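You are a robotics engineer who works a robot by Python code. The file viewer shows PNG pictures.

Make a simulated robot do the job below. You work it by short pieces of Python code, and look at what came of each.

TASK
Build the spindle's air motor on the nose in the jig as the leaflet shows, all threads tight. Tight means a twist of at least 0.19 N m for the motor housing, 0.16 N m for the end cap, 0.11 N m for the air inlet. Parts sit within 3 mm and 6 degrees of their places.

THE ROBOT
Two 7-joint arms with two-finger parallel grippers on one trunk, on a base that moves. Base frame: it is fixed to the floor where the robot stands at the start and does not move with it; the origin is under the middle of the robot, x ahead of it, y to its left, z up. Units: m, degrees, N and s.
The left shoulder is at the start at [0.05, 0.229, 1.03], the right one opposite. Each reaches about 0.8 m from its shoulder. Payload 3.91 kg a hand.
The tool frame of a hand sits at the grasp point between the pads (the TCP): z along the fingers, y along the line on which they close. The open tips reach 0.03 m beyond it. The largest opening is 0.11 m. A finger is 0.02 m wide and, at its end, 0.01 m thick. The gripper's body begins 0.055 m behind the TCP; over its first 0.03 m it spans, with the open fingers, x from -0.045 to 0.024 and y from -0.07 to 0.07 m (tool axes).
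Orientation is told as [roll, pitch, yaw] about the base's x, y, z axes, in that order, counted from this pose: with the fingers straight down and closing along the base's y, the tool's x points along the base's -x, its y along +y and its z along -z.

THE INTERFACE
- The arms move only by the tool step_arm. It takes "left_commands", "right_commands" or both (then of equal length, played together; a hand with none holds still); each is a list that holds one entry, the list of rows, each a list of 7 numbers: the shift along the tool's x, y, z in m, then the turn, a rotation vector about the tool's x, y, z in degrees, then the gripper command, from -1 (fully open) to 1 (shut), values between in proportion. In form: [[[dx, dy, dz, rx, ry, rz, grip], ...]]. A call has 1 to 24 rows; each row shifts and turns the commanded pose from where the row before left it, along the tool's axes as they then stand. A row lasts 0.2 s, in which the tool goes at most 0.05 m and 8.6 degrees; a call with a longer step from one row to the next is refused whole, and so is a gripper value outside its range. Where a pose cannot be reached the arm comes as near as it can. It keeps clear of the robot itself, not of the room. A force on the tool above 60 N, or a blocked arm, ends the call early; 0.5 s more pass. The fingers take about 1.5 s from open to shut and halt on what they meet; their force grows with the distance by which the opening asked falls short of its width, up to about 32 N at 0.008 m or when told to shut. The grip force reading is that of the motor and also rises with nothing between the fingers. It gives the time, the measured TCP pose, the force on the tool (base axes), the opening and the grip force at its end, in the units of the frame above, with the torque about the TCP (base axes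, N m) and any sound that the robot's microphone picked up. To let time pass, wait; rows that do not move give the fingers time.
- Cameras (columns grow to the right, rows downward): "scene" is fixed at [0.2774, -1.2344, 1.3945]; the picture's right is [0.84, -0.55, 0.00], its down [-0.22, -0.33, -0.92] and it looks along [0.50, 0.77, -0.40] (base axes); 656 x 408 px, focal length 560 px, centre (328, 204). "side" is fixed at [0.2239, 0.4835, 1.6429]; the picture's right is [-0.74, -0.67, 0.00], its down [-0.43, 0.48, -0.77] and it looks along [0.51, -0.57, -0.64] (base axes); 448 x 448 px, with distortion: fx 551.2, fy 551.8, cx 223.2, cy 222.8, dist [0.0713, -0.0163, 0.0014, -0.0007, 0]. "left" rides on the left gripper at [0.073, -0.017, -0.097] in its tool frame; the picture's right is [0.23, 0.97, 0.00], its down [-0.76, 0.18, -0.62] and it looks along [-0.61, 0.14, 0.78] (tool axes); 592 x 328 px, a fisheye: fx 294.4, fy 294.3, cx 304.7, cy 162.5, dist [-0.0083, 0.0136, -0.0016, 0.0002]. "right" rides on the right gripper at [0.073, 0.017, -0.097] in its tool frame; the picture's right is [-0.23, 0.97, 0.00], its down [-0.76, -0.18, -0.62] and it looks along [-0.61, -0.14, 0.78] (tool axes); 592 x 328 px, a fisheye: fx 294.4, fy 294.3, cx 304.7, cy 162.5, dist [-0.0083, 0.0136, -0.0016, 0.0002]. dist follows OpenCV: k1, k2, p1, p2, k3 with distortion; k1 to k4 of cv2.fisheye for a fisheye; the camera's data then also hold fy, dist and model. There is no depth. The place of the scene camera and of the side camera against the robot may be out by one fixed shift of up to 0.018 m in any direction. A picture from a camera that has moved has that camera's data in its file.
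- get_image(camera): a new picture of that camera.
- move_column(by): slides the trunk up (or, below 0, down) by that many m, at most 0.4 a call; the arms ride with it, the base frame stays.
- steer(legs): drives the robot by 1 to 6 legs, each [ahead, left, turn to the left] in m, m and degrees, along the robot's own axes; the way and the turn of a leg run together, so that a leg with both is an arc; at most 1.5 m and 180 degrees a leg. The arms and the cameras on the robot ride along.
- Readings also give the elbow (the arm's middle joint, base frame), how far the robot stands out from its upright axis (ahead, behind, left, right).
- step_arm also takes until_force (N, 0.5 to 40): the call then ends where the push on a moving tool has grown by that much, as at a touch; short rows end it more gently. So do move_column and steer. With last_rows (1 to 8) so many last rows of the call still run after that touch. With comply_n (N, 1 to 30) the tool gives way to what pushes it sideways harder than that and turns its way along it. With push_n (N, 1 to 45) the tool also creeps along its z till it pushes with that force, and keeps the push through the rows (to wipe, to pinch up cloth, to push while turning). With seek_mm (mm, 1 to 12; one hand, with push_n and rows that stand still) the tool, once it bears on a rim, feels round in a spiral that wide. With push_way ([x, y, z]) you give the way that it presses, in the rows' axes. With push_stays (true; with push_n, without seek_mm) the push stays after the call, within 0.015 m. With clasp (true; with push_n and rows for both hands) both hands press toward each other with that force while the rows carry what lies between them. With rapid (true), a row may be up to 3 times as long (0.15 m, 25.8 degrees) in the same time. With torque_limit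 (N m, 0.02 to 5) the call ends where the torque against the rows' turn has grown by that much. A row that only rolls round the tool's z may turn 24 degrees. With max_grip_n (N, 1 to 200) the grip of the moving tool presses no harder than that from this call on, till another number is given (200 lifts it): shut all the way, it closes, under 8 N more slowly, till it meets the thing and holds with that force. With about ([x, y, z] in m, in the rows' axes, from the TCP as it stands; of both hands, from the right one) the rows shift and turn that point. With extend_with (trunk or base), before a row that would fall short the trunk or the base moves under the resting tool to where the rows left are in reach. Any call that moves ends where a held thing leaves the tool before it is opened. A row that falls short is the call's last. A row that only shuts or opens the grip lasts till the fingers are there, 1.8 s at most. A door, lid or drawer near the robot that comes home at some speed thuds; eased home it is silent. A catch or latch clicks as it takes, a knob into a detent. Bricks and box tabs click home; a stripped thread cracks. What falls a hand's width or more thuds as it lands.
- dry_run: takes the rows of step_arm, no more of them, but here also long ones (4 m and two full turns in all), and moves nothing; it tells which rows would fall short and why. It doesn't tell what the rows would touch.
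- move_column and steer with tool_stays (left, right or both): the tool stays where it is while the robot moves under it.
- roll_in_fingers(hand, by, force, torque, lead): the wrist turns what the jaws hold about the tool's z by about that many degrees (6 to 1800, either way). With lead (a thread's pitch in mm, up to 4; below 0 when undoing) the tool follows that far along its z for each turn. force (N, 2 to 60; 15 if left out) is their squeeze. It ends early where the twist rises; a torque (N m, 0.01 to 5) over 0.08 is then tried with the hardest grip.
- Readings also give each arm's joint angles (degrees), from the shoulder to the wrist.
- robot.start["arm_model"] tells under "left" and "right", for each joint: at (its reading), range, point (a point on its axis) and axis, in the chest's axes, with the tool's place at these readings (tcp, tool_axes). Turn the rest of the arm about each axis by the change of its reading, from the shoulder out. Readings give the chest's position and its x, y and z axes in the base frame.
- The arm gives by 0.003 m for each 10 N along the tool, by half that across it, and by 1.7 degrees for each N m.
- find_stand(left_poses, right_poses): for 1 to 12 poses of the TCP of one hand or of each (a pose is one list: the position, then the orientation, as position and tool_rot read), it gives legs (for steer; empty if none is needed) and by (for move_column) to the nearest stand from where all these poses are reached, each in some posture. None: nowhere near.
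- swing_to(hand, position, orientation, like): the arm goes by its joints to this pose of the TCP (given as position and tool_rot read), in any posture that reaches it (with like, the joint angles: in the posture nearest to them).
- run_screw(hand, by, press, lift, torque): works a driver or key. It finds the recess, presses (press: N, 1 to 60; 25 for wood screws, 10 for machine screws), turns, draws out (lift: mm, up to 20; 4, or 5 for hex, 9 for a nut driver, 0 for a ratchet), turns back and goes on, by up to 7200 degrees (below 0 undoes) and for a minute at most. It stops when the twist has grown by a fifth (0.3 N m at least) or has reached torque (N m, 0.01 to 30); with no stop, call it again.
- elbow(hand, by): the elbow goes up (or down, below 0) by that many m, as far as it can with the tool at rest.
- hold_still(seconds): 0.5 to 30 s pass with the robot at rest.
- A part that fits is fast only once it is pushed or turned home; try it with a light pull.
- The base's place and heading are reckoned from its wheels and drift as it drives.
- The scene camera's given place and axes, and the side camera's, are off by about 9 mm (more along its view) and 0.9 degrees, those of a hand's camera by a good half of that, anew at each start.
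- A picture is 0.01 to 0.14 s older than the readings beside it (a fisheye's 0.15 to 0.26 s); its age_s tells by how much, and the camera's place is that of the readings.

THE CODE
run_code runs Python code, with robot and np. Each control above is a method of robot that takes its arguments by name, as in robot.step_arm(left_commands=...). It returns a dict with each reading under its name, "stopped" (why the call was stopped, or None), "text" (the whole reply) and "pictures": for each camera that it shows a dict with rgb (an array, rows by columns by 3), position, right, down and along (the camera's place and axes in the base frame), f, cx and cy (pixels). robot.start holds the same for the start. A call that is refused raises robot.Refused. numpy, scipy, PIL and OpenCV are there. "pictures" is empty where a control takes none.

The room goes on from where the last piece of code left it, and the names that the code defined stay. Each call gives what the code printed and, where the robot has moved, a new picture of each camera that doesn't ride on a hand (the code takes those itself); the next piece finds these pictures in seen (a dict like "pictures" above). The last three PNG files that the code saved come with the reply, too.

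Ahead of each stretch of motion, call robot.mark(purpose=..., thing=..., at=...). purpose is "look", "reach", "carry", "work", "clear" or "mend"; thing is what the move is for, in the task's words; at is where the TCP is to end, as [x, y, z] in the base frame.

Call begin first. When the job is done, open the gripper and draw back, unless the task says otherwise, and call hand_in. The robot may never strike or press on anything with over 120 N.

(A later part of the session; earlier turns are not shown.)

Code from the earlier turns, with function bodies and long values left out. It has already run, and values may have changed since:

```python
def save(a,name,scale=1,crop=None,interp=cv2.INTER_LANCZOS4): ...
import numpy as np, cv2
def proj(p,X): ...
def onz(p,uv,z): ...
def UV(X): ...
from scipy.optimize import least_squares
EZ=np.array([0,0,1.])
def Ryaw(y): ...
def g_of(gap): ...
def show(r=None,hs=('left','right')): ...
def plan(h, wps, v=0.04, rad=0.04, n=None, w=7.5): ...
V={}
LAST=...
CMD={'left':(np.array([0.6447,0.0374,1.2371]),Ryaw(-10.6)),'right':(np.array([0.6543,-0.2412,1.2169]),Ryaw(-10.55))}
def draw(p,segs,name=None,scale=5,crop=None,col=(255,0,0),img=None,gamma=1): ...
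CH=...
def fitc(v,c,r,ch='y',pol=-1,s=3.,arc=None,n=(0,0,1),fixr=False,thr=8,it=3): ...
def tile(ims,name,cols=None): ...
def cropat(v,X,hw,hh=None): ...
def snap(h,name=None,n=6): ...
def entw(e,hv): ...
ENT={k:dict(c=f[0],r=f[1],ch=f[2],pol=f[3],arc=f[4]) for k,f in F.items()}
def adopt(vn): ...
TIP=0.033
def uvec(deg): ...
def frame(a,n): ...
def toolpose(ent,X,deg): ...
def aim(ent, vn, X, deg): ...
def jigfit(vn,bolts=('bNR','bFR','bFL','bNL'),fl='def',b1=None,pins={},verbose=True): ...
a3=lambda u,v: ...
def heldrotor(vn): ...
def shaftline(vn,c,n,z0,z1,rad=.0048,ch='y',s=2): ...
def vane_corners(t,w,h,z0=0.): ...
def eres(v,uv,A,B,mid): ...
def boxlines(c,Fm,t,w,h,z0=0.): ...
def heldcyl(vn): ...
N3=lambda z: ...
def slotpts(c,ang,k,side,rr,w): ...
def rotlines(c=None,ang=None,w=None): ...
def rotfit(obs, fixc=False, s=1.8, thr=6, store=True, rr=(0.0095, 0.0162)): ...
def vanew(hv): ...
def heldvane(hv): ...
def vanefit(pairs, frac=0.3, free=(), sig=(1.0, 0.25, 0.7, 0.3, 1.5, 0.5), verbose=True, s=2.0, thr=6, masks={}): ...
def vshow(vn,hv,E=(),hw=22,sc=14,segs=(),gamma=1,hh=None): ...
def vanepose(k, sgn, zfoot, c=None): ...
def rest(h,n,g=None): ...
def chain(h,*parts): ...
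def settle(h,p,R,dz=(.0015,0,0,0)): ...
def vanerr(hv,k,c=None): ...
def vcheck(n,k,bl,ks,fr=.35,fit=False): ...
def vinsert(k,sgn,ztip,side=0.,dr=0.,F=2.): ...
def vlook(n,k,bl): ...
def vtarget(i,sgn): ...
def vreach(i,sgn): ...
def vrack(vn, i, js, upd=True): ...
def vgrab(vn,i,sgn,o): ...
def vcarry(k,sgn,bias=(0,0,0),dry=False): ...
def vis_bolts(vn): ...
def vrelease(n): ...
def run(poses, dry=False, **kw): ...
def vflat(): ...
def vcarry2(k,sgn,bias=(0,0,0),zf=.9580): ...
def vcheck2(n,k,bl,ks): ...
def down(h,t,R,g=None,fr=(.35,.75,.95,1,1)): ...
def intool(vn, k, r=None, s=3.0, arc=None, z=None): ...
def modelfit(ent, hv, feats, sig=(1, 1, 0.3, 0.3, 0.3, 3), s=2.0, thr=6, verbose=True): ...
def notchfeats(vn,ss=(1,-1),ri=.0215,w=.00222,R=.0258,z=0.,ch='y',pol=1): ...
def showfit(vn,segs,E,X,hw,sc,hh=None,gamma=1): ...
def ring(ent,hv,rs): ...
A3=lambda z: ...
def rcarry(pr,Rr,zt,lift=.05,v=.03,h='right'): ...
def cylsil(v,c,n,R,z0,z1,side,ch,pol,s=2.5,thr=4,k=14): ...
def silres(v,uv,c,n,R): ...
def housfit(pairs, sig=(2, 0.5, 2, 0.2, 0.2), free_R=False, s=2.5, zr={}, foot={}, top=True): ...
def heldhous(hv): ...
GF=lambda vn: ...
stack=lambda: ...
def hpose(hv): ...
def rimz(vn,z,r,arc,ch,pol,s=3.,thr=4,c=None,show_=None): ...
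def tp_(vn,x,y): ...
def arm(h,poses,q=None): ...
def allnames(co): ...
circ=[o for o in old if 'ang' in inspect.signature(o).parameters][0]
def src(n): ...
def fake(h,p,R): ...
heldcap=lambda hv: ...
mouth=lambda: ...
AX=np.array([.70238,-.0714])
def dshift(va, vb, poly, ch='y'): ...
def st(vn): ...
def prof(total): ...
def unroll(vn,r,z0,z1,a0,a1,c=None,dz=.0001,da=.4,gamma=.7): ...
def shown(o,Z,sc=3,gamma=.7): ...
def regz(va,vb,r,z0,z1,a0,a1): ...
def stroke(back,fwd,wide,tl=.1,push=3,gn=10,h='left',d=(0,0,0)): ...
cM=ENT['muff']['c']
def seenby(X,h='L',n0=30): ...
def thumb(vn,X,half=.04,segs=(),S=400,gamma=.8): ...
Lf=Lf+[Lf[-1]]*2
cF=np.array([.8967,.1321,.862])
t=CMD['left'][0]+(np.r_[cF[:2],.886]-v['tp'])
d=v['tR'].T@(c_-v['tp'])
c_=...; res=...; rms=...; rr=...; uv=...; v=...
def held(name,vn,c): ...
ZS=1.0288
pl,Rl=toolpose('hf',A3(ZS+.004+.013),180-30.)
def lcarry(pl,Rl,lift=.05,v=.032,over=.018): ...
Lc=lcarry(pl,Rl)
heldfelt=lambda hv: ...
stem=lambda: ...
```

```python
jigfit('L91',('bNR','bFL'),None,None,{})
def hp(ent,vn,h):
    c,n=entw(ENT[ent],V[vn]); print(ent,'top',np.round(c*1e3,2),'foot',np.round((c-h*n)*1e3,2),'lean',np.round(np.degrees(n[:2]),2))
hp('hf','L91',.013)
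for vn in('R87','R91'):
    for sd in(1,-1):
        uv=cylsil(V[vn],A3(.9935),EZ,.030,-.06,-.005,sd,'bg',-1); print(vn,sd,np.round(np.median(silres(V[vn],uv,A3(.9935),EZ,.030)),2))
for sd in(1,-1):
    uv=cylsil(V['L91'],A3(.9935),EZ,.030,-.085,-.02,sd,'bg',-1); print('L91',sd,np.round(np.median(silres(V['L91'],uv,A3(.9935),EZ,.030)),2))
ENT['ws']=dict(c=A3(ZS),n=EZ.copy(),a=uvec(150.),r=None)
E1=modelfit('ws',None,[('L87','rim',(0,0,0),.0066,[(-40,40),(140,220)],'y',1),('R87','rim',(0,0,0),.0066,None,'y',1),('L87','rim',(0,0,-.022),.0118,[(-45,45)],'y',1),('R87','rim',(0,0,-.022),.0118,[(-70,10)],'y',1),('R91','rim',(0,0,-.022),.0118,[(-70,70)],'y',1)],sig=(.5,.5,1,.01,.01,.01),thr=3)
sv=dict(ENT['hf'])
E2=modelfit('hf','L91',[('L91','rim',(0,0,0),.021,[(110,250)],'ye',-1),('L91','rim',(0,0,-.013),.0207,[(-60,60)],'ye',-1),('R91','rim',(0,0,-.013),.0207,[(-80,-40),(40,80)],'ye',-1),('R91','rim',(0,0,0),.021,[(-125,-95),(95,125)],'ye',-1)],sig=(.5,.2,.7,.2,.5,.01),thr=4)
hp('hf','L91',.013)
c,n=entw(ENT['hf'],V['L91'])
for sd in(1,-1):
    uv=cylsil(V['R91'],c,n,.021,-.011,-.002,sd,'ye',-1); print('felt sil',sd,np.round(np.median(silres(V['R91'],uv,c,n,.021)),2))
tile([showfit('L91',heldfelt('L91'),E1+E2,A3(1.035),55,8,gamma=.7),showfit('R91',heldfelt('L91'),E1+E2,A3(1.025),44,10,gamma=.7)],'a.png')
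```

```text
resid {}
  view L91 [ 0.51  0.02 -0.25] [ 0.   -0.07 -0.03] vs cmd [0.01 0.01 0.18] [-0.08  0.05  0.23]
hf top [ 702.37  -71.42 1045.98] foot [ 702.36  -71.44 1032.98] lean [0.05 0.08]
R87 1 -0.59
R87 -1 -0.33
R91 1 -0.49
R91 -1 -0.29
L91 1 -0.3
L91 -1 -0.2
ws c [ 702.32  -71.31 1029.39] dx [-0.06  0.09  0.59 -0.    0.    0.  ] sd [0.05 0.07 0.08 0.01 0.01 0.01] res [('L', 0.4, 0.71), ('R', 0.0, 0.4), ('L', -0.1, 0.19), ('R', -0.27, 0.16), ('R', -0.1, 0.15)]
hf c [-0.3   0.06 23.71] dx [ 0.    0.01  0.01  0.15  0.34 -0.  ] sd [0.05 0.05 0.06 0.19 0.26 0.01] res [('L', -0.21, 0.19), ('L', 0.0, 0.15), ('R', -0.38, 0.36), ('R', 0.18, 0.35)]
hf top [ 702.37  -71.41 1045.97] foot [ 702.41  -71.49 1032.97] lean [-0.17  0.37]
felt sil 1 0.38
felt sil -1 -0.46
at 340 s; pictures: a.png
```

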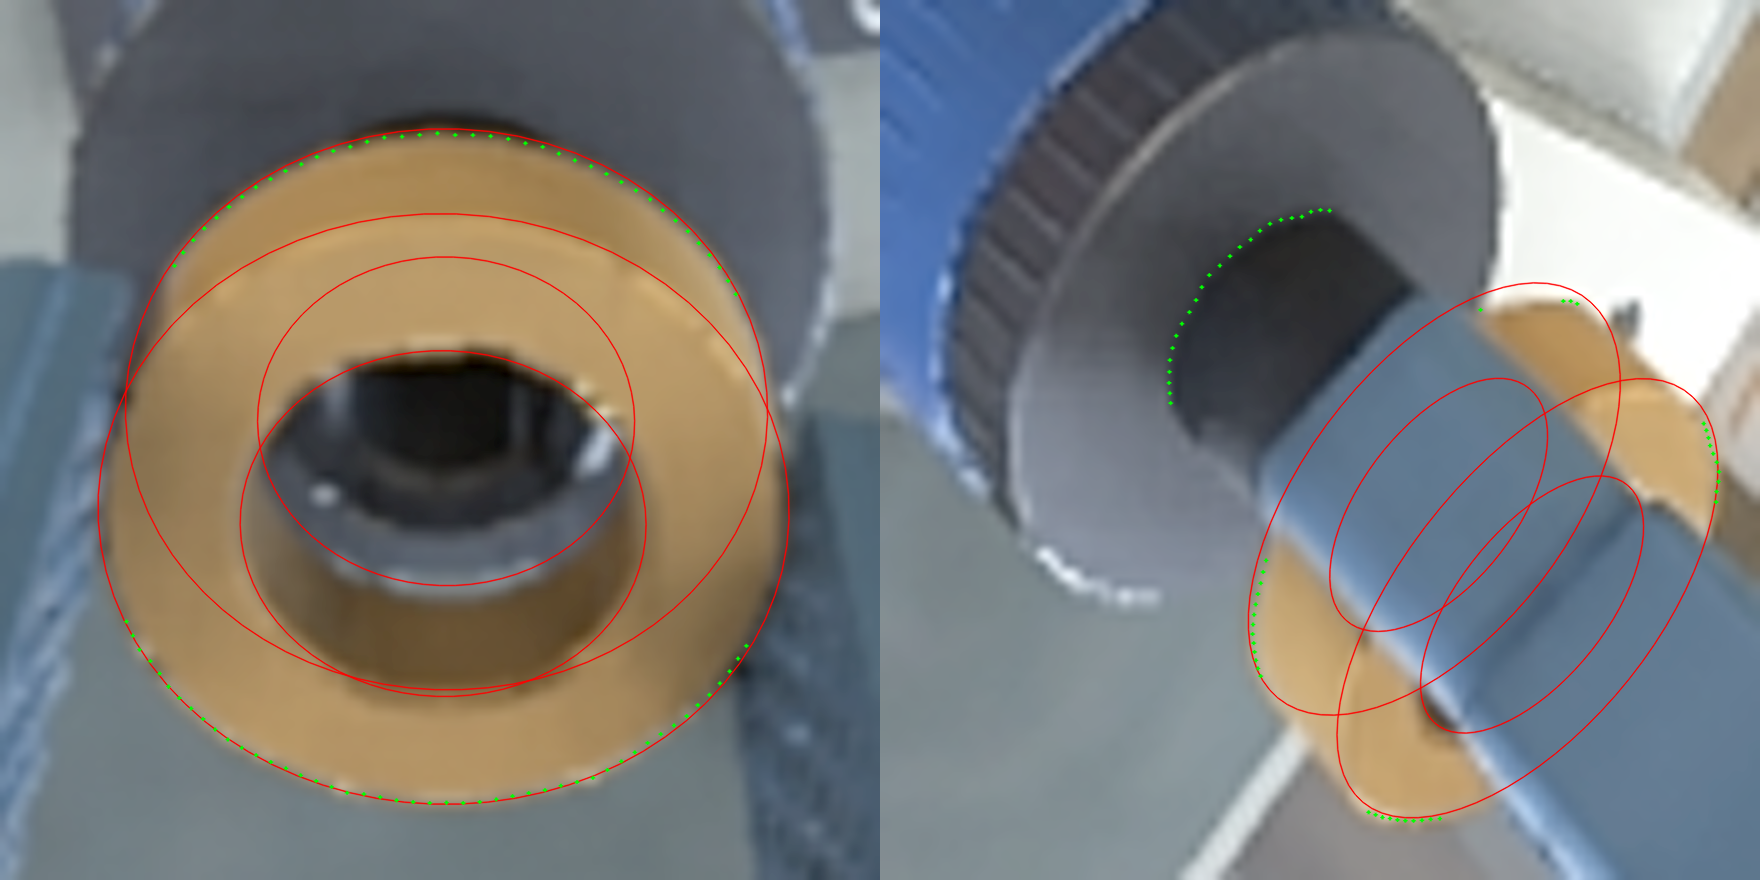

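```python
ENT['hf']=sv; ENT['hf']['c']=np.array([-.00042,.00008,.0237]); ZS=1.0293; ZF=1.0072
AX=np.array([.70236,-.07136])
p1,R1=aim('hf','L91',A3(ZS+.002+.013),180-29.9); print((p1-CMD['left'][0])*1e3)
zs=[0,-.0015,-.0035,-.007,-.0115,-.016,-.020,-.023,-.0252,-.0262]
r=run({'left':[(p1+[0,0,z],R1,1.) for z in zs]},until_force=3); show(hs=['left'])
snap('left','L92'); snap('right','R92'); jigfit('R92',('bNR','bFR','bNL'),None,None,{}); jigfit('L92',('bNR','bFL','bNL'),None,None,{}); hp('hf','L92',.013)
tile([showfit('L92',heldfelt('L92'),[],A3(1.02),55,8,gamma=.7),showfit('R92',[],[],A3(1.015),44,10,gamma=.7)],'a.png')
```

```text
[-0.1474  0.0621 -1.6796]
t 342.8 stopped: stopped in row 10 (left hand): the force on the tool changed by as much as was asked; the commanded pose now lies on the row's line, as far along as the tool got {"left joints allow a turn about the tool's z of": [230.0, -150.0], 'stopped in row 10 (left hand)': "the force on the tool changed by as much as was asked; the commanded pose now lies on the row's line, as far along as the tool got"}
  left [ 0.701  -0.0712  1.0437] [0.1, 0.1, -29.8] err mm [-1.   0.1  1.9] deg [-0.02 -0.01  0.1 ] F [0.0, -0.4, -0.4] T [0.02, -0.01, -0.05] gap 0.0416 9.4 q [104  21 -86 100 104 -96  62] {}
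resid {}
  view R92 [ 0.78  0.11 -0.04] [-0.04 -0.13 -0.07] vs cmd [-0.42 -1.73  1.03] [ 0.24 -0.07 -0.39]
resid {}
  view L92 [ 0.3  -0.04 -0.02] [-0.01 -0.03  0.02] vs cmd [-0.29  0.42  2.25] [-0.09  0.01  0.15]
hf top [ 702.06  -70.98 1020.35] foot [ 702.06  -71.   1007.35] lean [0.01 0.09]
at 343 s; pictures: scene, side, a.png
```

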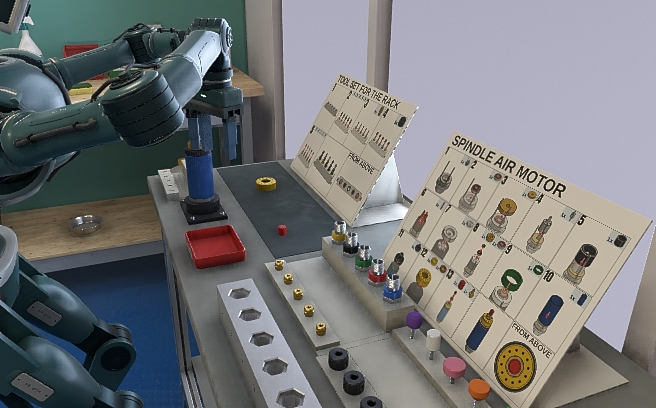

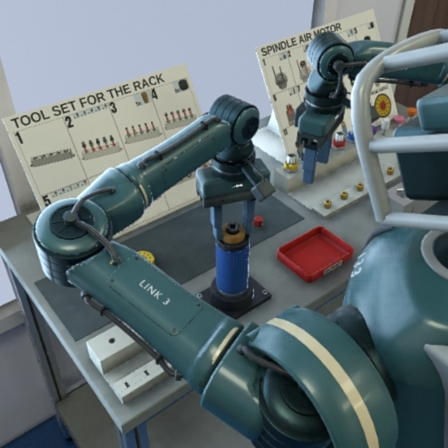

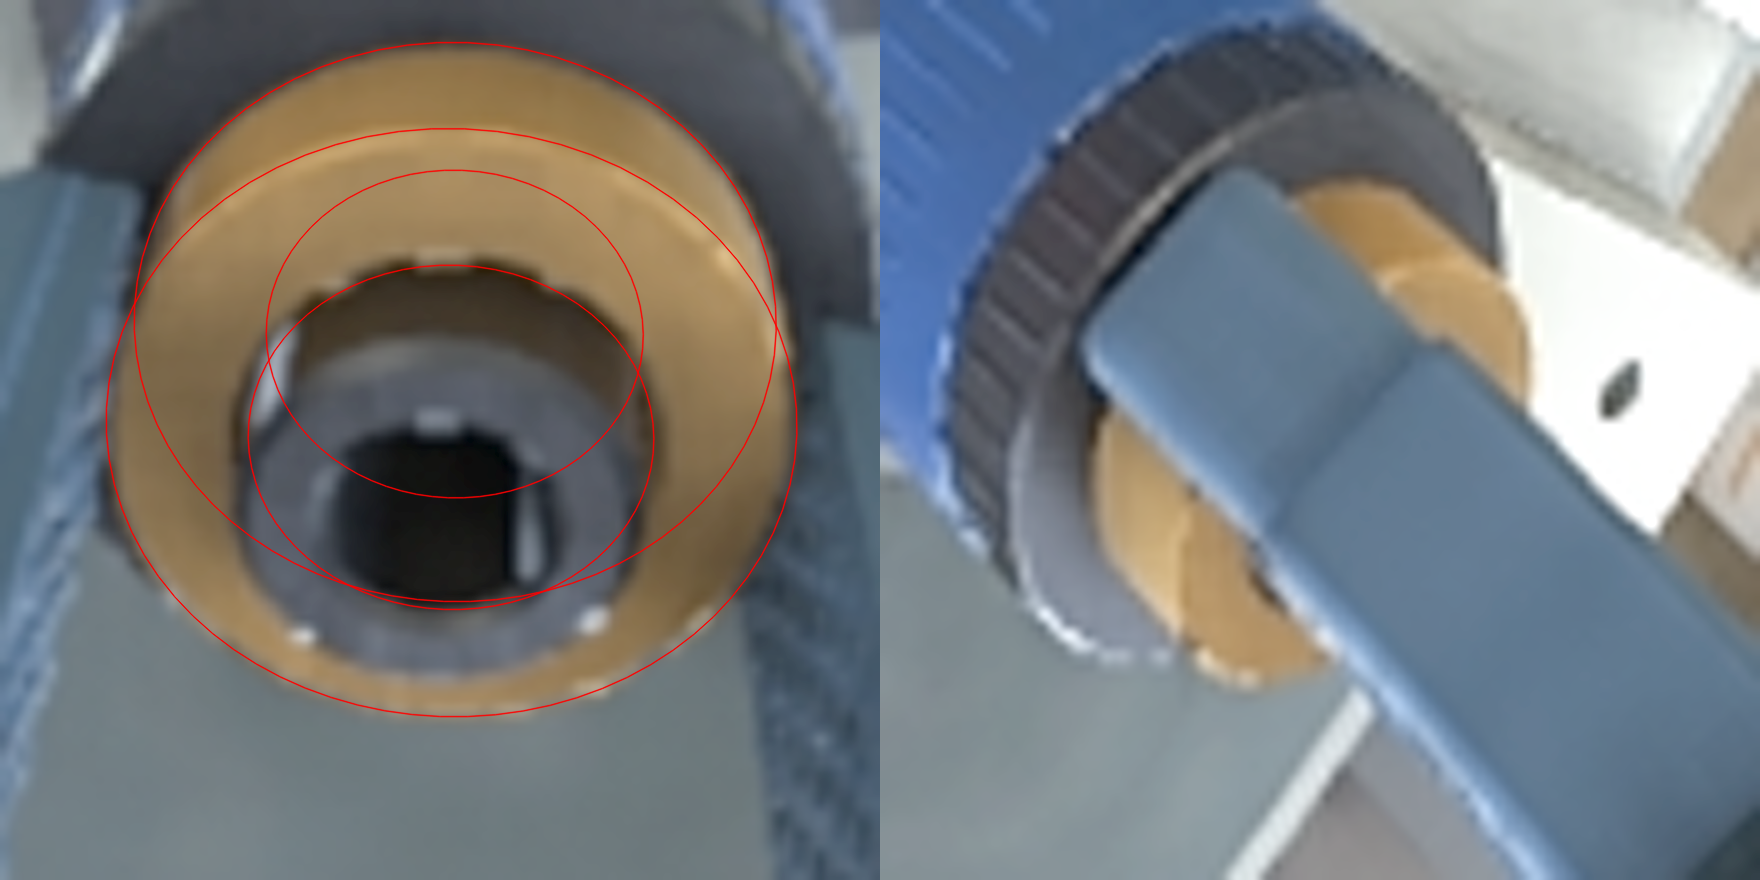

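```python
adopt('L92'); q=CMD['left'][0].copy()
hm=cM+[0,0,TIP+.011]
Lm=chain('left',lambda:rest('left',1,g_of(.067)),lambda:plan('left',[(q+[0,0,.012],None,None),(q+[.018,0,.034],None,None),(np.r_[(q*.45+hm*.55)[:2],1.045],None,None),(hm+[0,0,.04],-30,None),(hm,None,None)],v=.03,rad=[.01,.02,.06,.03]))
Lm=Lm+[Lm[-1]]*2
for p,R,g_ in Lm:
    d=R.T@(A3(ZS)-p); print(np.round(d*1e3).astype(int),end=' | ')
def clear_(h,P_,X):
    out=[]
    for q_,pts in arm(h,P_):
        dm=9
        for a,b in zip(pts[:-1],pts[1:]):
            if np.linalg.norm(b-a)<1e-4: continue
            t=np.clip((X-a)@(b-a)/((b-a)@(b-a)),0,1); dm=min(dm,np.linalg.norm(a+t*(b-a)-X))
        out.append(round(float(dm),3))
    return out
print(clear_('left',Lm,A3(ZS)))
run({'left':list(Lm)},dry=True)
```

```text
[-1  0 15] | [ 2 -2 30] | [ 19 -15  45] | [ 37 -35  37] | [ 55 -55  27] | [ 71 -73  14] | [ 87 -90  -2] | [ 101 -106  -21] | [ 115 -120  -41] | [ 128 -134  -61] | [ 137 -144  -86] | [ 140 -146 -107] | [ 140 -146 -118] | [ 140 -146 -118] | [ 140 -146 -118] | [0.15, 0.165, 0.181, 0.179, 0.179, 0.181, 0.182, 0.186, 0.191, 0.2, 0.205, 0.204, 0.203, 0.203, 0.203]
every row is in reach
at 343 s; pictures: scene, side
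```

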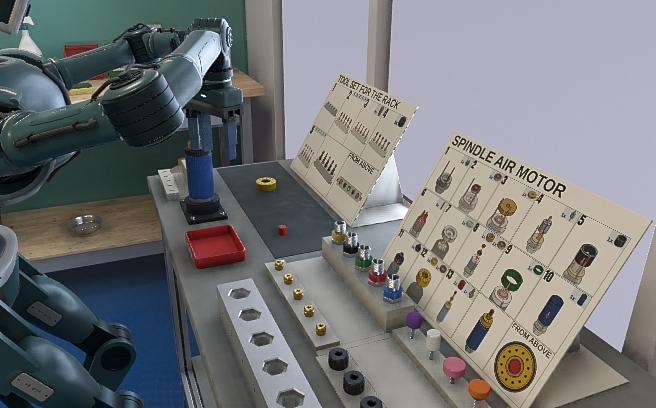

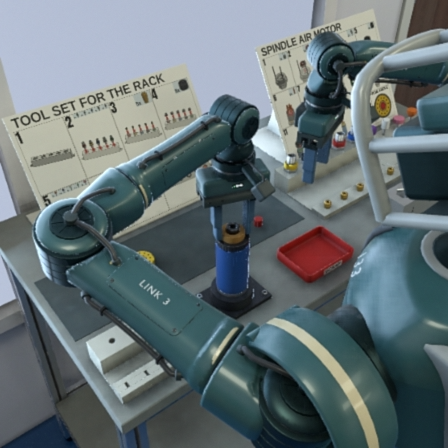

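```python
robot.mark(purpose='reach',thing='muffler cover',at=[float(cM[0]),float(cM[1]),.889])
r=run({'left':list(Lm)}); show(hs=['left'])
v=snap('left','L93'); snap('right','R93'); jigfit('R93',('bNR','bFR','bNL'),None,None,{},verbose=False)
res=[]
for z,r_,ch,pol,arc in [(.8675,.0256,'ye',-1,[(100,260)]),(.8675,.0256,'R',-1,None),(.8675,.0121,'R',1,None),(.849,.0256,'ye',-1,[(-60,60)])]:
    c_,rr,uv,rms=fitc(v,np.r_[cM[:2],z],r_,ch,pol,3,arc,thr=4,fixr=z<.85); print(z,ch,np.round(c_*1e3,2),round(rr*1e3,2),len(uv),round(rms,2),np.round(v['tR'].T@(c_-v['tp'])*1e3,2)); res.append(circ(c_,rr))
tile([draw(v,res,None,7,cropat(v,cM,65,60)),showfit('R93',[circ(A3(ZF+.013),.021),circ(A3(ZF),.021)],[],A3(1.015),42,10,gamma=.7)],'a.png')
```

```text
t 346.4 stopped: None {"left joints allow a turn about the tool's z of": [190.0, -150.0]}
  left [ 0.8954 -0.016   0.912 ] [0.3, 0.1, -30.5] err mm [-0.9 -1.4  0.5] deg [ 0.31 -0.06 -0.5 ] F [-0.1, 0.0, -0.2] T [0.02, -0.04, -0.02] gap 0.0665 0.0 q [ 91  18 -96  60  93 -86  22] {'left_mean force': [-0.18, 0.04, 0.05]}
0.8675 ye [895.27 -15.58 867.5 ] 26.16 53 0.23 [ 0.46 -1.32 44.7 ]
0.8675 R [895.33 -15.64 867.5 ] 26.05 111 0.2 [ 0.38 -1.34 44.7 ]
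0.8675 R [896.03 -15.87 867.5 ] 12.42 85 0.26 [-0.34 -1.18 44.7 ]
0.849 ye [895.37 -15.58 849.  ] 25.6 35 0.23 [ 0.36 -1.36 63.2 ]
at 346 s; pictures: scene, side, a.png
```

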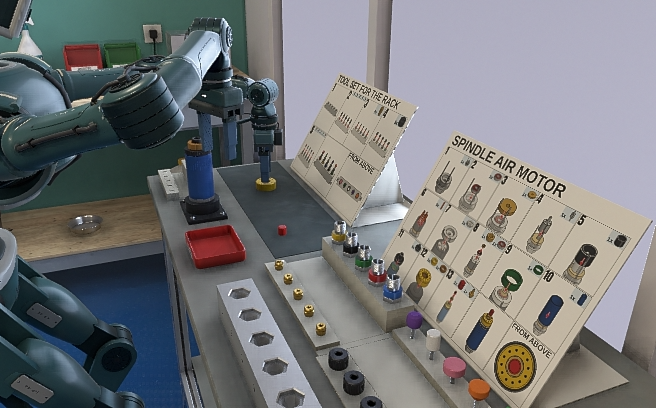

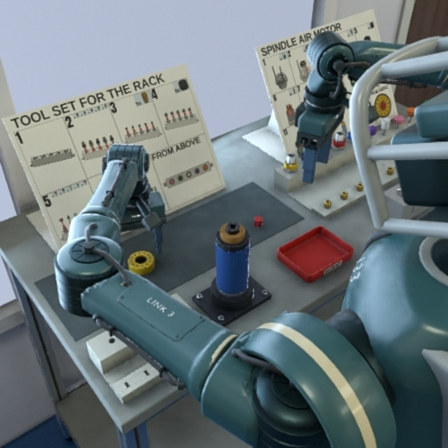

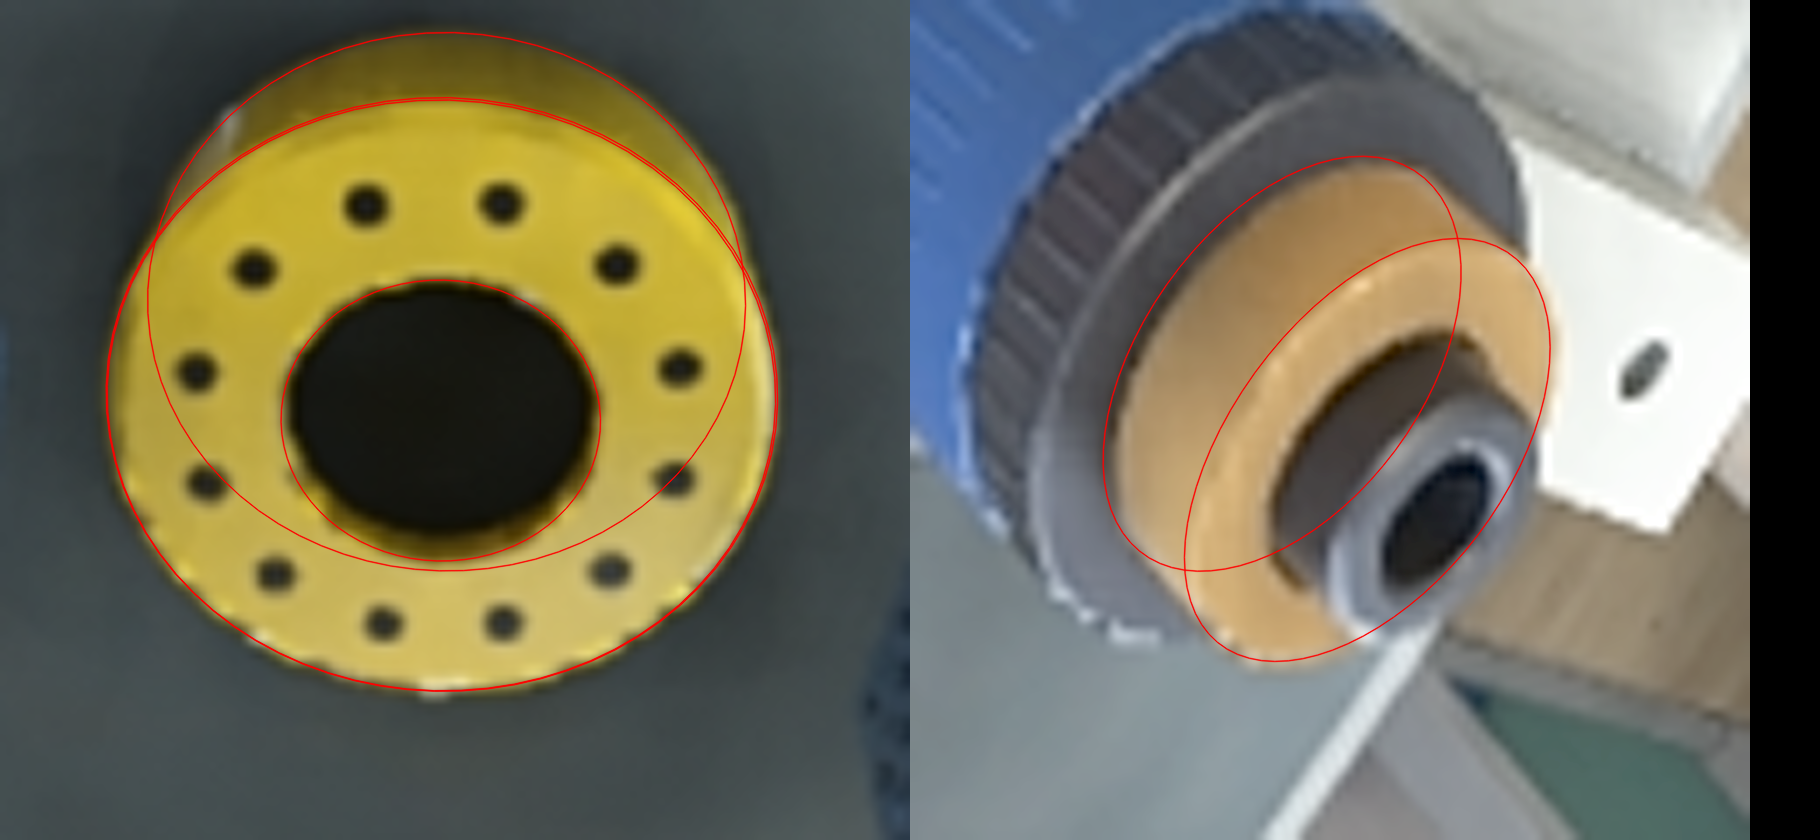

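```python
cM=np.array([.89535,-.0156,.8688])
t=CMD['left'][0]+(np.r_[cM[:2],.890]-v['tp']); print(t,v['tp'])
r=run({'left':down('left',t,Ryaw(-30))}); show(hs=['left'])
v=snap('left','L94')
c_,rr,uv,rms=fitc(v,cM,.0124,'R',1,3,None,thr=4); d=v['tR'].T@(c_-v['tp']); print(np.round(c_*1e3,2),round(rr*1e3,2),len(uv),round(rms,2),np.round(d*1e3,2))
if abs(d[0])<.0015 and abs(d[1])<.0025:
    r=run({'left':rest('left',1,1.)},max_grip_n=15); show(hs=['left'])
    v=snap('left','L95'); res=[]
    for z,r_,ch,pol,arc in [(.8675,.026,'ye',-1,[(110,250)]),(.8688,.0124,'R',1,[(-60,60),(130,230)]),(.849,.0257,'ye',-1,[(-50,50)])]:
        c_,rr,uv,rms=fitc(v,np.r_[v['tp'][:2],z],r_,ch,pol,3,arc,thr=4,fixr=r_>.02); print(z,ch,np.round(c_*1e3,2),round(rr*1e3,2),len(uv),round(rms,2),np.round(v['tR'].T@(c_-v['tp'])*1e3,2)); res.append(circ(c_,rr))
    draw(v,res,'a.png',7,cropat(v,cM,80,65))
```

```text
[ 0.8953 -0.0153  0.8893] [ 0.8963 -0.0149  0.9122]
t 347.4 stopped: None {"left joints allow a turn about the tool's z of": [190.0, -150.0]}
  left [ 0.8947 -0.0154  0.8893] [0.3, 0.1, -30.5] err mm [-0.6 -0.1  0. ] deg [ 0.31 -0.06 -0.5 ] F [-0.3, 0.3, 0.4] T [0.0, 0.02, -0.01] gap 0.0665 0.0 q [ 88  17 -96  60  91 -83  22] {}
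[894.71 -14.9  868.8 ] 12.21 86 0.31 [ 0.44  0.33 20.31]
t 349.0 stopped: None {"left joints allow a turn about the tool's z of": [190.0, -150.0]}
  left [ 0.8946 -0.0154  0.8895] [0.3, 0.1, -30.5] err mm [-0.7 -0.1  0.2] deg [ 0.31 -0.06 -0.5 ] F [-0.2, 0.3, 0.7] T [-0.03, 0.02, 0.0] gap 0.0514 15.7 q [ 88  17 -96  60  91 -83  22] {'left_mean force': [0.06, 0.09, 0.12]}
0.8675 ye [894.65 -15.29 867.5 ] 26.0 47 0.19 [ 0.28  0.03 21.76]
0.8688 R [894.83 -15.62 868.8 ] 12.4 67 0.25 [-0.04 -0.15 20.46]
0.849 ye [895.27 -15.59 849.  ] 25.7 31 0.14 [-0.43 -0.01 40.26]
at 349 s; pictures: scene, side, a.png
```

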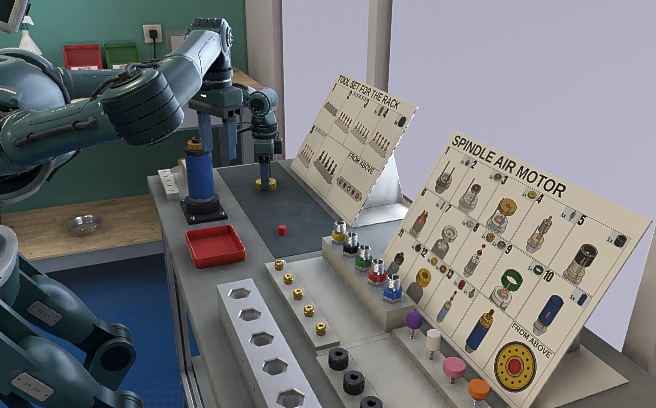

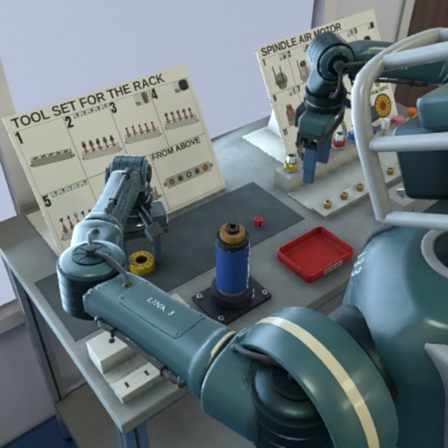

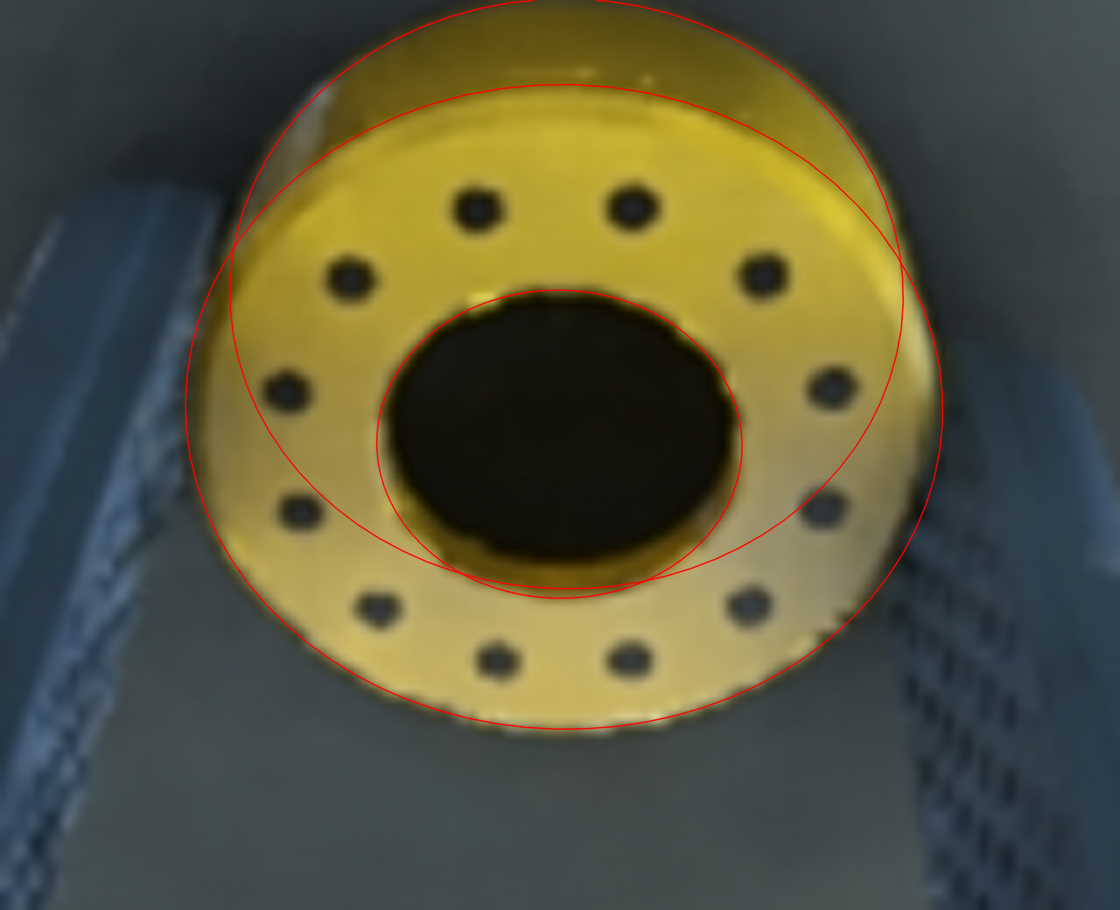

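```python
held('hm','L95',[-.0002,.0000,.0207]); HM=.0195
pl,Rl=toolpose('hm',A3(ZS+.004+HM),180-30.); print(pl)
Lc=lcarry(pl,Rl,lift=.065,v=.03)
for a in Lc: print('r %.3f foot %.3f'%(np.linalg.norm(a[0][:2]-AX),a[0][2]-.040),end=' | ')
print([np.round(R.T@(A3(ZS)-p)*1e3).astype(int).tolist() for p,R,g_ in Lc])
ok=all(a[0][2]-.040>ZS+.003 or np.linalg.norm(a[0][:2]-AX)>.09 for a in Lc); print(ok)
if ok:
    robot.mark(purpose='carry',thing='muffler cover',at=[float(pl[0]),float(pl[1]),float(pl[2]-.026)])
    r=run({'left':list(Lc)}); show(hs=['left'])
    snap('left','L96'); snap('right','R96'); jigfit('R96',('bNR','bFR','bNL'),None,None,{}); jigfit('L96',('bNR','bFL'),None,None,{}); hp('hm','L96',HM)
    heldm=lambda hv:ring('hm',hv,[(-.0013,.026),(0,.0124),(-HM,.026)])
    tile([showfit('L96',heldm('L96')+[circ(A3(ZF),.0287),circ(A3(ZF),.021)],[],A3(1.035),70,6,gamma=.7),showfit('R96',heldm('L96'),[],A3(1.03),46,9,gamma=.7)],'a.png')
```

```text
[ 0.7022 -0.0713  1.0735]
r 0.201 foot 0.852 | r 0.201 foot 0.860 | r 0.201 foot 0.876 | r 0.198 foot 0.905 | r 0.186 foot 0.931 | r 0.168 foot 0.953 | r 0.149 foot 0.975 | r 0.131 foot 0.997 | r 0.112 foot 1.018 | r 0.088 foot 1.034 | r 0.061 foot 1.044 | r 0.033 foot 1.046 | r 0.011 foot 1.045 | r 0.000 foot 1.044 | r 0.000 foot 1.037 | r 0.000 foot 1.034 | r 0.000 foot 1.034 | r 0.000 foot 1.034 | [[139, -145, -137], [139, -145, -129], [139, -145, -113], [137, -143, -85], [129, -134, -59], [116, -121, -36], [103, -108, -15], [91, -94, 7], [77, -81, 28], [61, -64, 45], [42, -44, 55], [23, -24, 57], [7, -8, 55], [0, 0, 54], [0, 0, 47], [0, 0, 44], [0, 0, 44], [0, 0, 44]]
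True
t 352.7 stopped: None {"left joints allow a turn about the tool's z of": [230.0, -150.0]}
  left [ 0.7024 -0.0713  1.0746] [0.3, 0.1, -30.5] err mm [0.2 0.  1.1] deg [ 0.17 -0.05 -0.5 ] F [0.5, 0.8, -0.1] T [0.02, 0.01, -0.03] gap 0.0513 16.3 q [107  20 -86  98 108 -98  60] {'left_mean force': [-0.09, 0.11, 0.27]}
resid {}
  view R96 [ 0.75  0.15 -0.  ] [-0.03 -0.13 -0.02] vs cmd [-0.39 -1.69  1.06] [ 0.24 -0.08 -0.34]
resid {}
  view L96 [-0.1  -0.14 -0.34] [-0.03  0.02  0.  ] vs cmd [0.17 0.25 0.62] [ 0.11  0.01 -0.43]
hm top [ 702.53  -71.07 1053.42] foot [ 702.53  -71.03 1033.92] lean [ 0.01 -0.11]
at 353 s; pictures: scene, side, a.png
```

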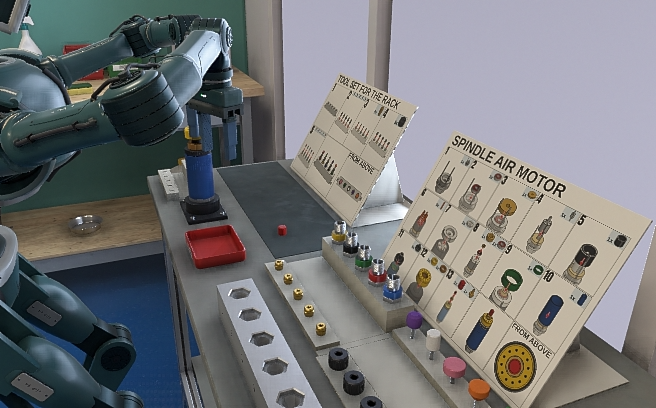

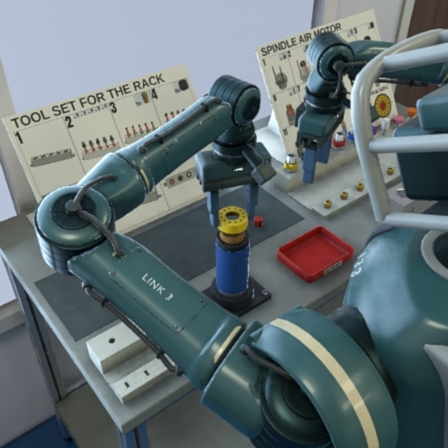

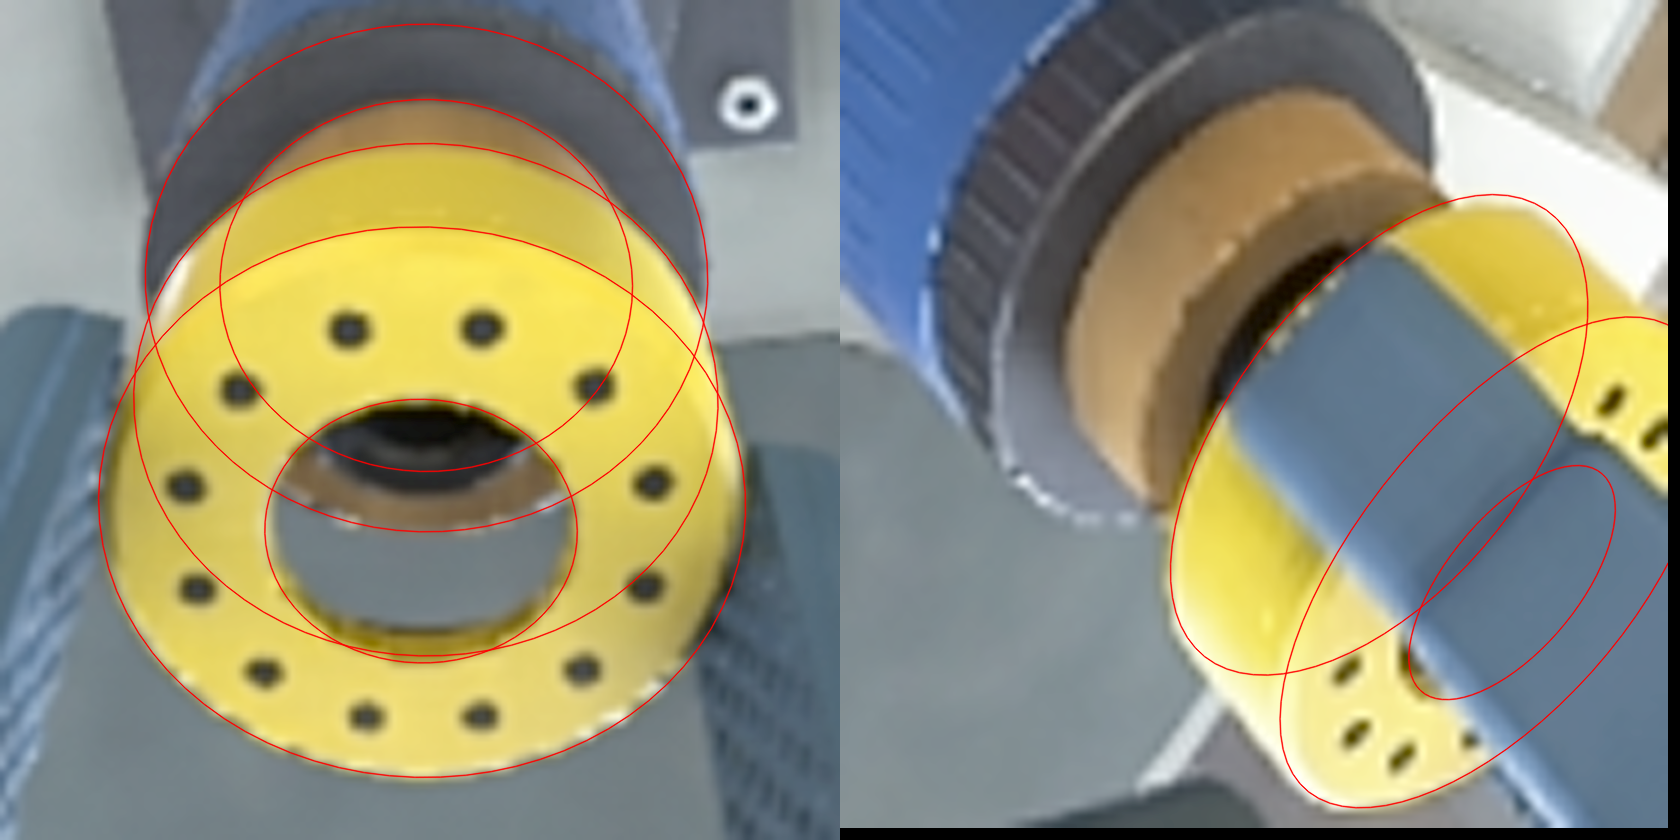

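```python
def darkblob(v,uv,rad=3):
    im=CH['R'](v['f32']); uv=np.array(uv,float)
    for it in range(4):
        x0,y0=np.round(uv).astype(int); ys,xs=np.mgrid[y0-rad-1:y0+rad+2,x0-rad-1:x0+rad+2]; xs=np.clip(xs,0,591); p=im[ys,xs]
        m=((xs-uv[0])**2+(ys-uv[1])**2)<=rad**2+2; bgv=np.percentile(p,70); w=np.clip(bgv-p-25,0,None)*m; uv=np.array([(w*xs).sum(),(w*ys).sum()])/w.sum()
    return uv
crL=cropat(V['L96'],A3(1.035),70); crR=cropat(V['R96'],A3(1.03),46)
pL=[(350,331),(482,328),(594,386),(653,483),(645,586),(582,669),(481,716),(366,716),(264,672),(197,589),(186,487),(239,389)]
pR=[(1611,401),(1347,669),(1356,735),(1402,756)]
uL=np.array([darkblob(V['L96'],np.array(p)/6+crL[:2],4) for p in pL]); uR=np.array([darkblob(V['R96'],(np.array(p)-[840,0])/9+crR[:2],2) for p in pR])
H=V['L96']; c0,n0=entw(ENT['hm'],H)
X0=onz(H,uL[0],c0[2]); a0=np.degrees(np.arctan2(*(X0-c0)[1::-1])); X1=onz(H,uL[1],c0[2]); print(a0,np.degrees(np.arctan2(*(X1-c0)[1::-1])),np.linalg.norm(X0-c0))
def pts(x):
    n=np.array([x[5]*1e-2,x[6]*1e-2,1.]); Fm=frame(np.array([1.,0,0]),n); A=np.radians(x[3]-30*np.arange(12))
    return c0+x[:3]*1e-3+x[4]*1e-3*np.c_[np.cos(A),np.sin(A),0*A]@Fm.T
x0=np.array([0,0,0,a0,19,0,0.]); pr=proj(V['R96'],pts(x0)); idx=[int(np.linalg.norm(pr-u,axis=1).argmin()) for u in uR]
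so=least_squares(lambda x:np.r_[(proj(H,pts(x))-uL).ravel()/.1,(proj(V['R96'],pts(x)[idx])-uR).ravel()/.25,x[5:]/1.],x0); print(np.round(so.x,2),np.round(so.fun,1)); cc=c0+so.x[:3]*1e-3; print(cc*1e3,H['tR'].T@(cc-H['tp'])*1e3)
c,n=entw(ENT['hm'],H)
for sd in(1,-1):
    uv=cylsil(V['R96'],c,n,.026,-.017,-.005,sd,'ye' ,-1); print('sil',sd,len(uv),np.round(np.median(silres(V['R96'],uv,c,n,.026)),2))
```

```text
177.58806018561148 147.52816349401877 0.018915350940793982
[  0.25  -0.16  -0.51 177.34  19.     0.52  -0.38] [ 0.1 -0.3  0.1  0.3 -0.1  0.2 -0.4 -0.1  0.2 -0.5 -1.2  0.6  1.3  0.3  0.5  0.2 -0.3 -0.5 -0.7  1.1  0.6  0.1  0.  -0.5  0.9 -1.2 -0.2 -1.1 -0.3 -0.8  0.3
 -1.   0.5 -0.4]
[ 702.7769  -71.2325 1052.9161] [-0.4977 -0.0145 21.207 ]
sil 1 12 -0.0
sil -1 12 -0.69
at 353 s; pictures: none, as the robot has not moved
```

```python
ENT['hm']['c']=np.array([-.0005,0,.0212]); HM=.019
p1,R1=aim('hm','L96',A3(ZS+.002+HM),180-30.4); print((p1-CMD['left'][0])*1e3)
zs=[0,-.003,-.007,-.0115,-.015,-.018,-.021,-.0235,-.0252,-.0262]
r=run({'left':[(p1+[0,0,z],R1,1.) for z in zs]},until_force=4); show(hs=['left'])
snap('left','L97'); snap('right','R97'); jigfit('R97',('bNR','bFR','bNL'),None,None,{}); jigfit('L97',('bNR','bFL','bNL'),None,None,{}); hp('hm','L97',HM)
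heldm=lambda hv:ring('hm',hv,[(-.0013,.026),(0,.0124),(-HM,.026)])
tile([showfit('L97',heldm('L97'),[],A3(1.02),70,6,gamma=.7),showfit('R97',[],[],A3(1.015),46,9,gamma=.7)],'a.png')
```

```text
[-0.4285 -0.0967 -2.6235]
t 354.8 stopped: stopped in row 8 (left hand): the force on the tool changed by as much as was asked; the commanded pose now lies on the row's line, as far along as the tool got {"left joints allow a turn about the tool's z of": [230.0, -150.0], 'stopped in row 8 (left hand)': "the force on the tool changed by as much as was asked; the commanded pose now lies on the row's line, as far along as the tool got"}
  left [ 0.701  -0.0722  1.0531] [0.3, 0.1, -30.5] err mm [-0.9 -1.   7.8] deg [ 0.17 -0.05 -0.1 ] F [-1.0, -0.7, -1.4] T [0.01, 0.06, -0.02] gap 0.0513 15.7 q [105  20 -87 100 106 -96  61] {}
resid {}
  view R97 [ 0.81  0.16 -0.08] [-0.05 -0.14 -0.03] vs cmd [-0.44 -1.62  1.09] [ 0.22 -0.09 -0.35]
resid {}
  view L97 [ 0.04  0.38 -0.03] [ 0.05 -0.    0.02] vs cmd [ 0.03 -0.61  7.28] [ 0.24 -0.02  0.04]
hm top [ 702.4   -71.88 1031.38] foot [ 702.41  -71.8  1012.38] lean [-0.02 -0.24]
at 355 s; pictures: scene, side, a.png
```

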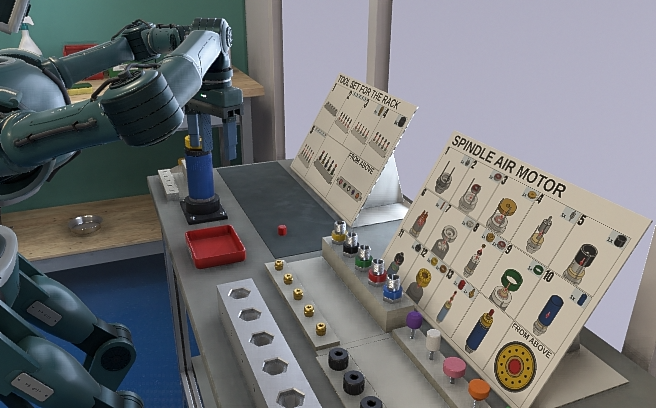

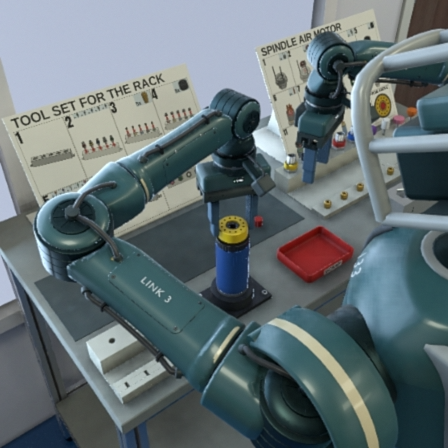

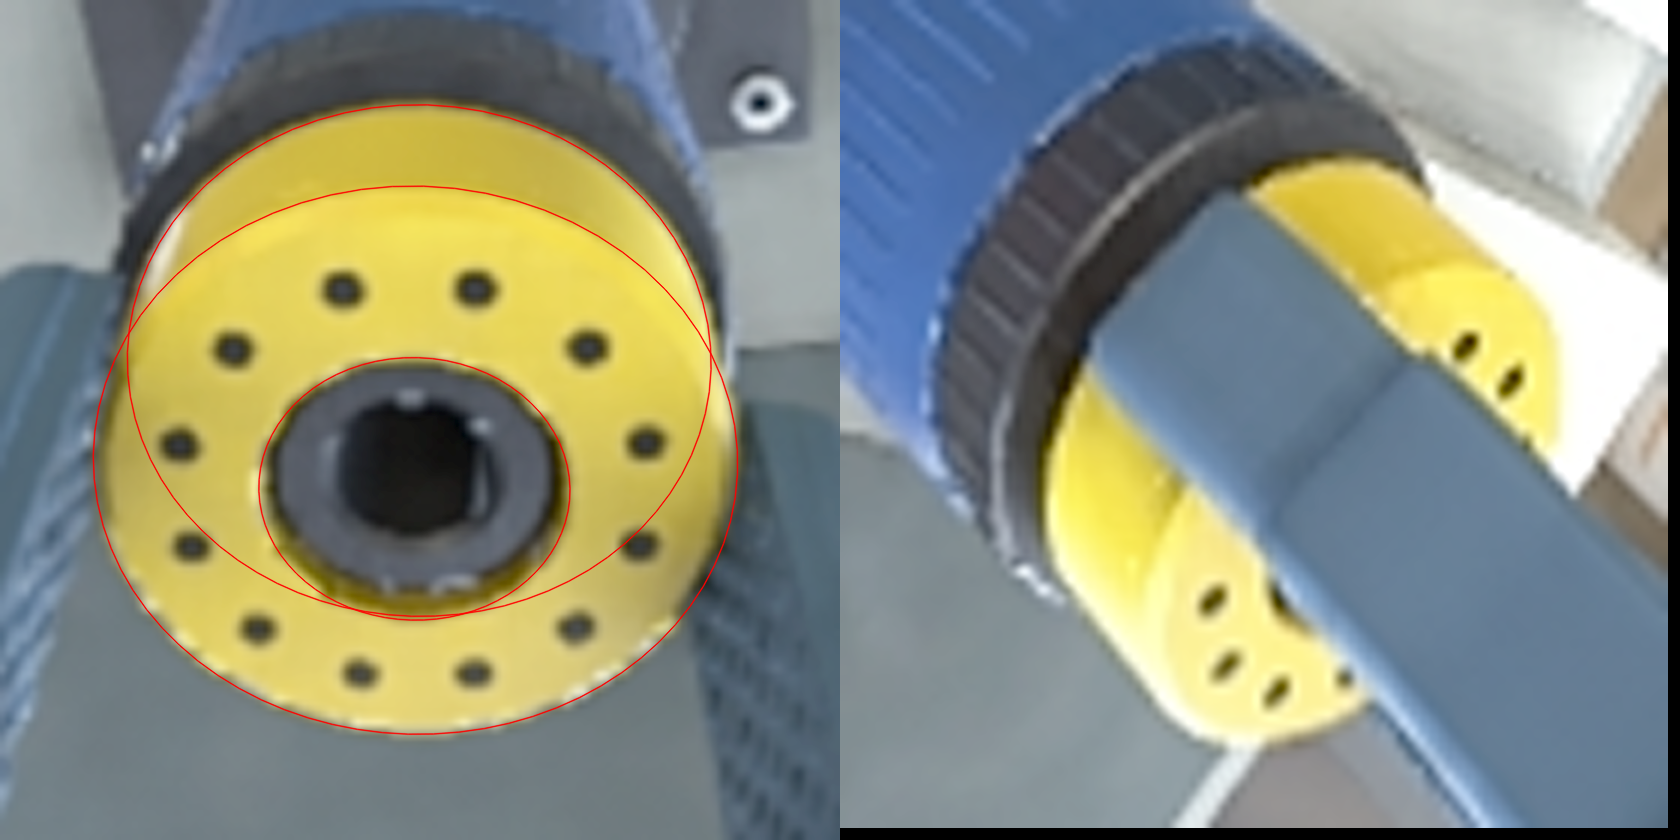

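```python
p1,R1=aim('hm','L97',A3(1.0314),180-30.4); print((p1-CMD['left'][0])*1e3)
robot.mark(purpose='work',thing='muffler cover',at=[float(p1[0]),float(p1[1]),float(p1[2]-.005)])
zs=[0,-.0015,-.003,-.0045,-.006,-.0075,-.009,-.010]
r=run({'left':[(p1+[0,0,z],R1,1.) for z in zs]},until_force=14); show(hs=['left']); print([l for l in LAST['text'].split('\n') if 'sound' in l or 'heard' in l or 'click' in l])
snap('left','L98'); snap('right','R98'); jigfit('R98',('bNR','bFR','bNL'),None,None,{}); jigfit('L98',('bNR','bFL','bNL'),None,None,{}); hp('hm','L98',HM)
tile([showfit('L98',heldm('L98'),[],A3(1.02),70,6,gamma=.7),showfit('R98',[circ(A3(ZF),.026)],[],A3(1.015),46,9,gamma=.7)],'a.png')
```

```text
[-0.0326  0.6099  0.0214]
t 356.6 stopped: None {"left joints allow a turn about the tool's z of": [230.0, -150.0], 'heard': 'snap'}
  left [ 0.7027 -0.0717  1.048 ] [0.3, -0.1, -30.5] err mm [ 0.8 -0.5  5.4] deg [ 0.07 -0.22 -0.1 ] F [-1.2, -1.8, 9.5] T [-0.06, 0.0, 0.02] gap 0.0513 15.8 q [105  21 -87 100 105 -96  61] {}
['heard: snap']
resid {}
  view R98 [ 0.42 -0.07 -0.01] [-0.03 -0.07 -0.04] vs cmd [-0.25 -1.32  0.12] [ 0.27 -0.12 -0.27]
resid {}
  view L98 [-0.12  0.19 -0.2 ] [ 0.03  0.02 -0.01] vs cmd [-0.43 -0.37  5.41] [ 0.02 -0.19 -0.  ]
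hm top [ 702.    -71.72 1026.81] foot [ 702.06  -71.71 1007.81] lean [-0.19 -0.02]
at 357 s; pictures: scene, side, a.png
```

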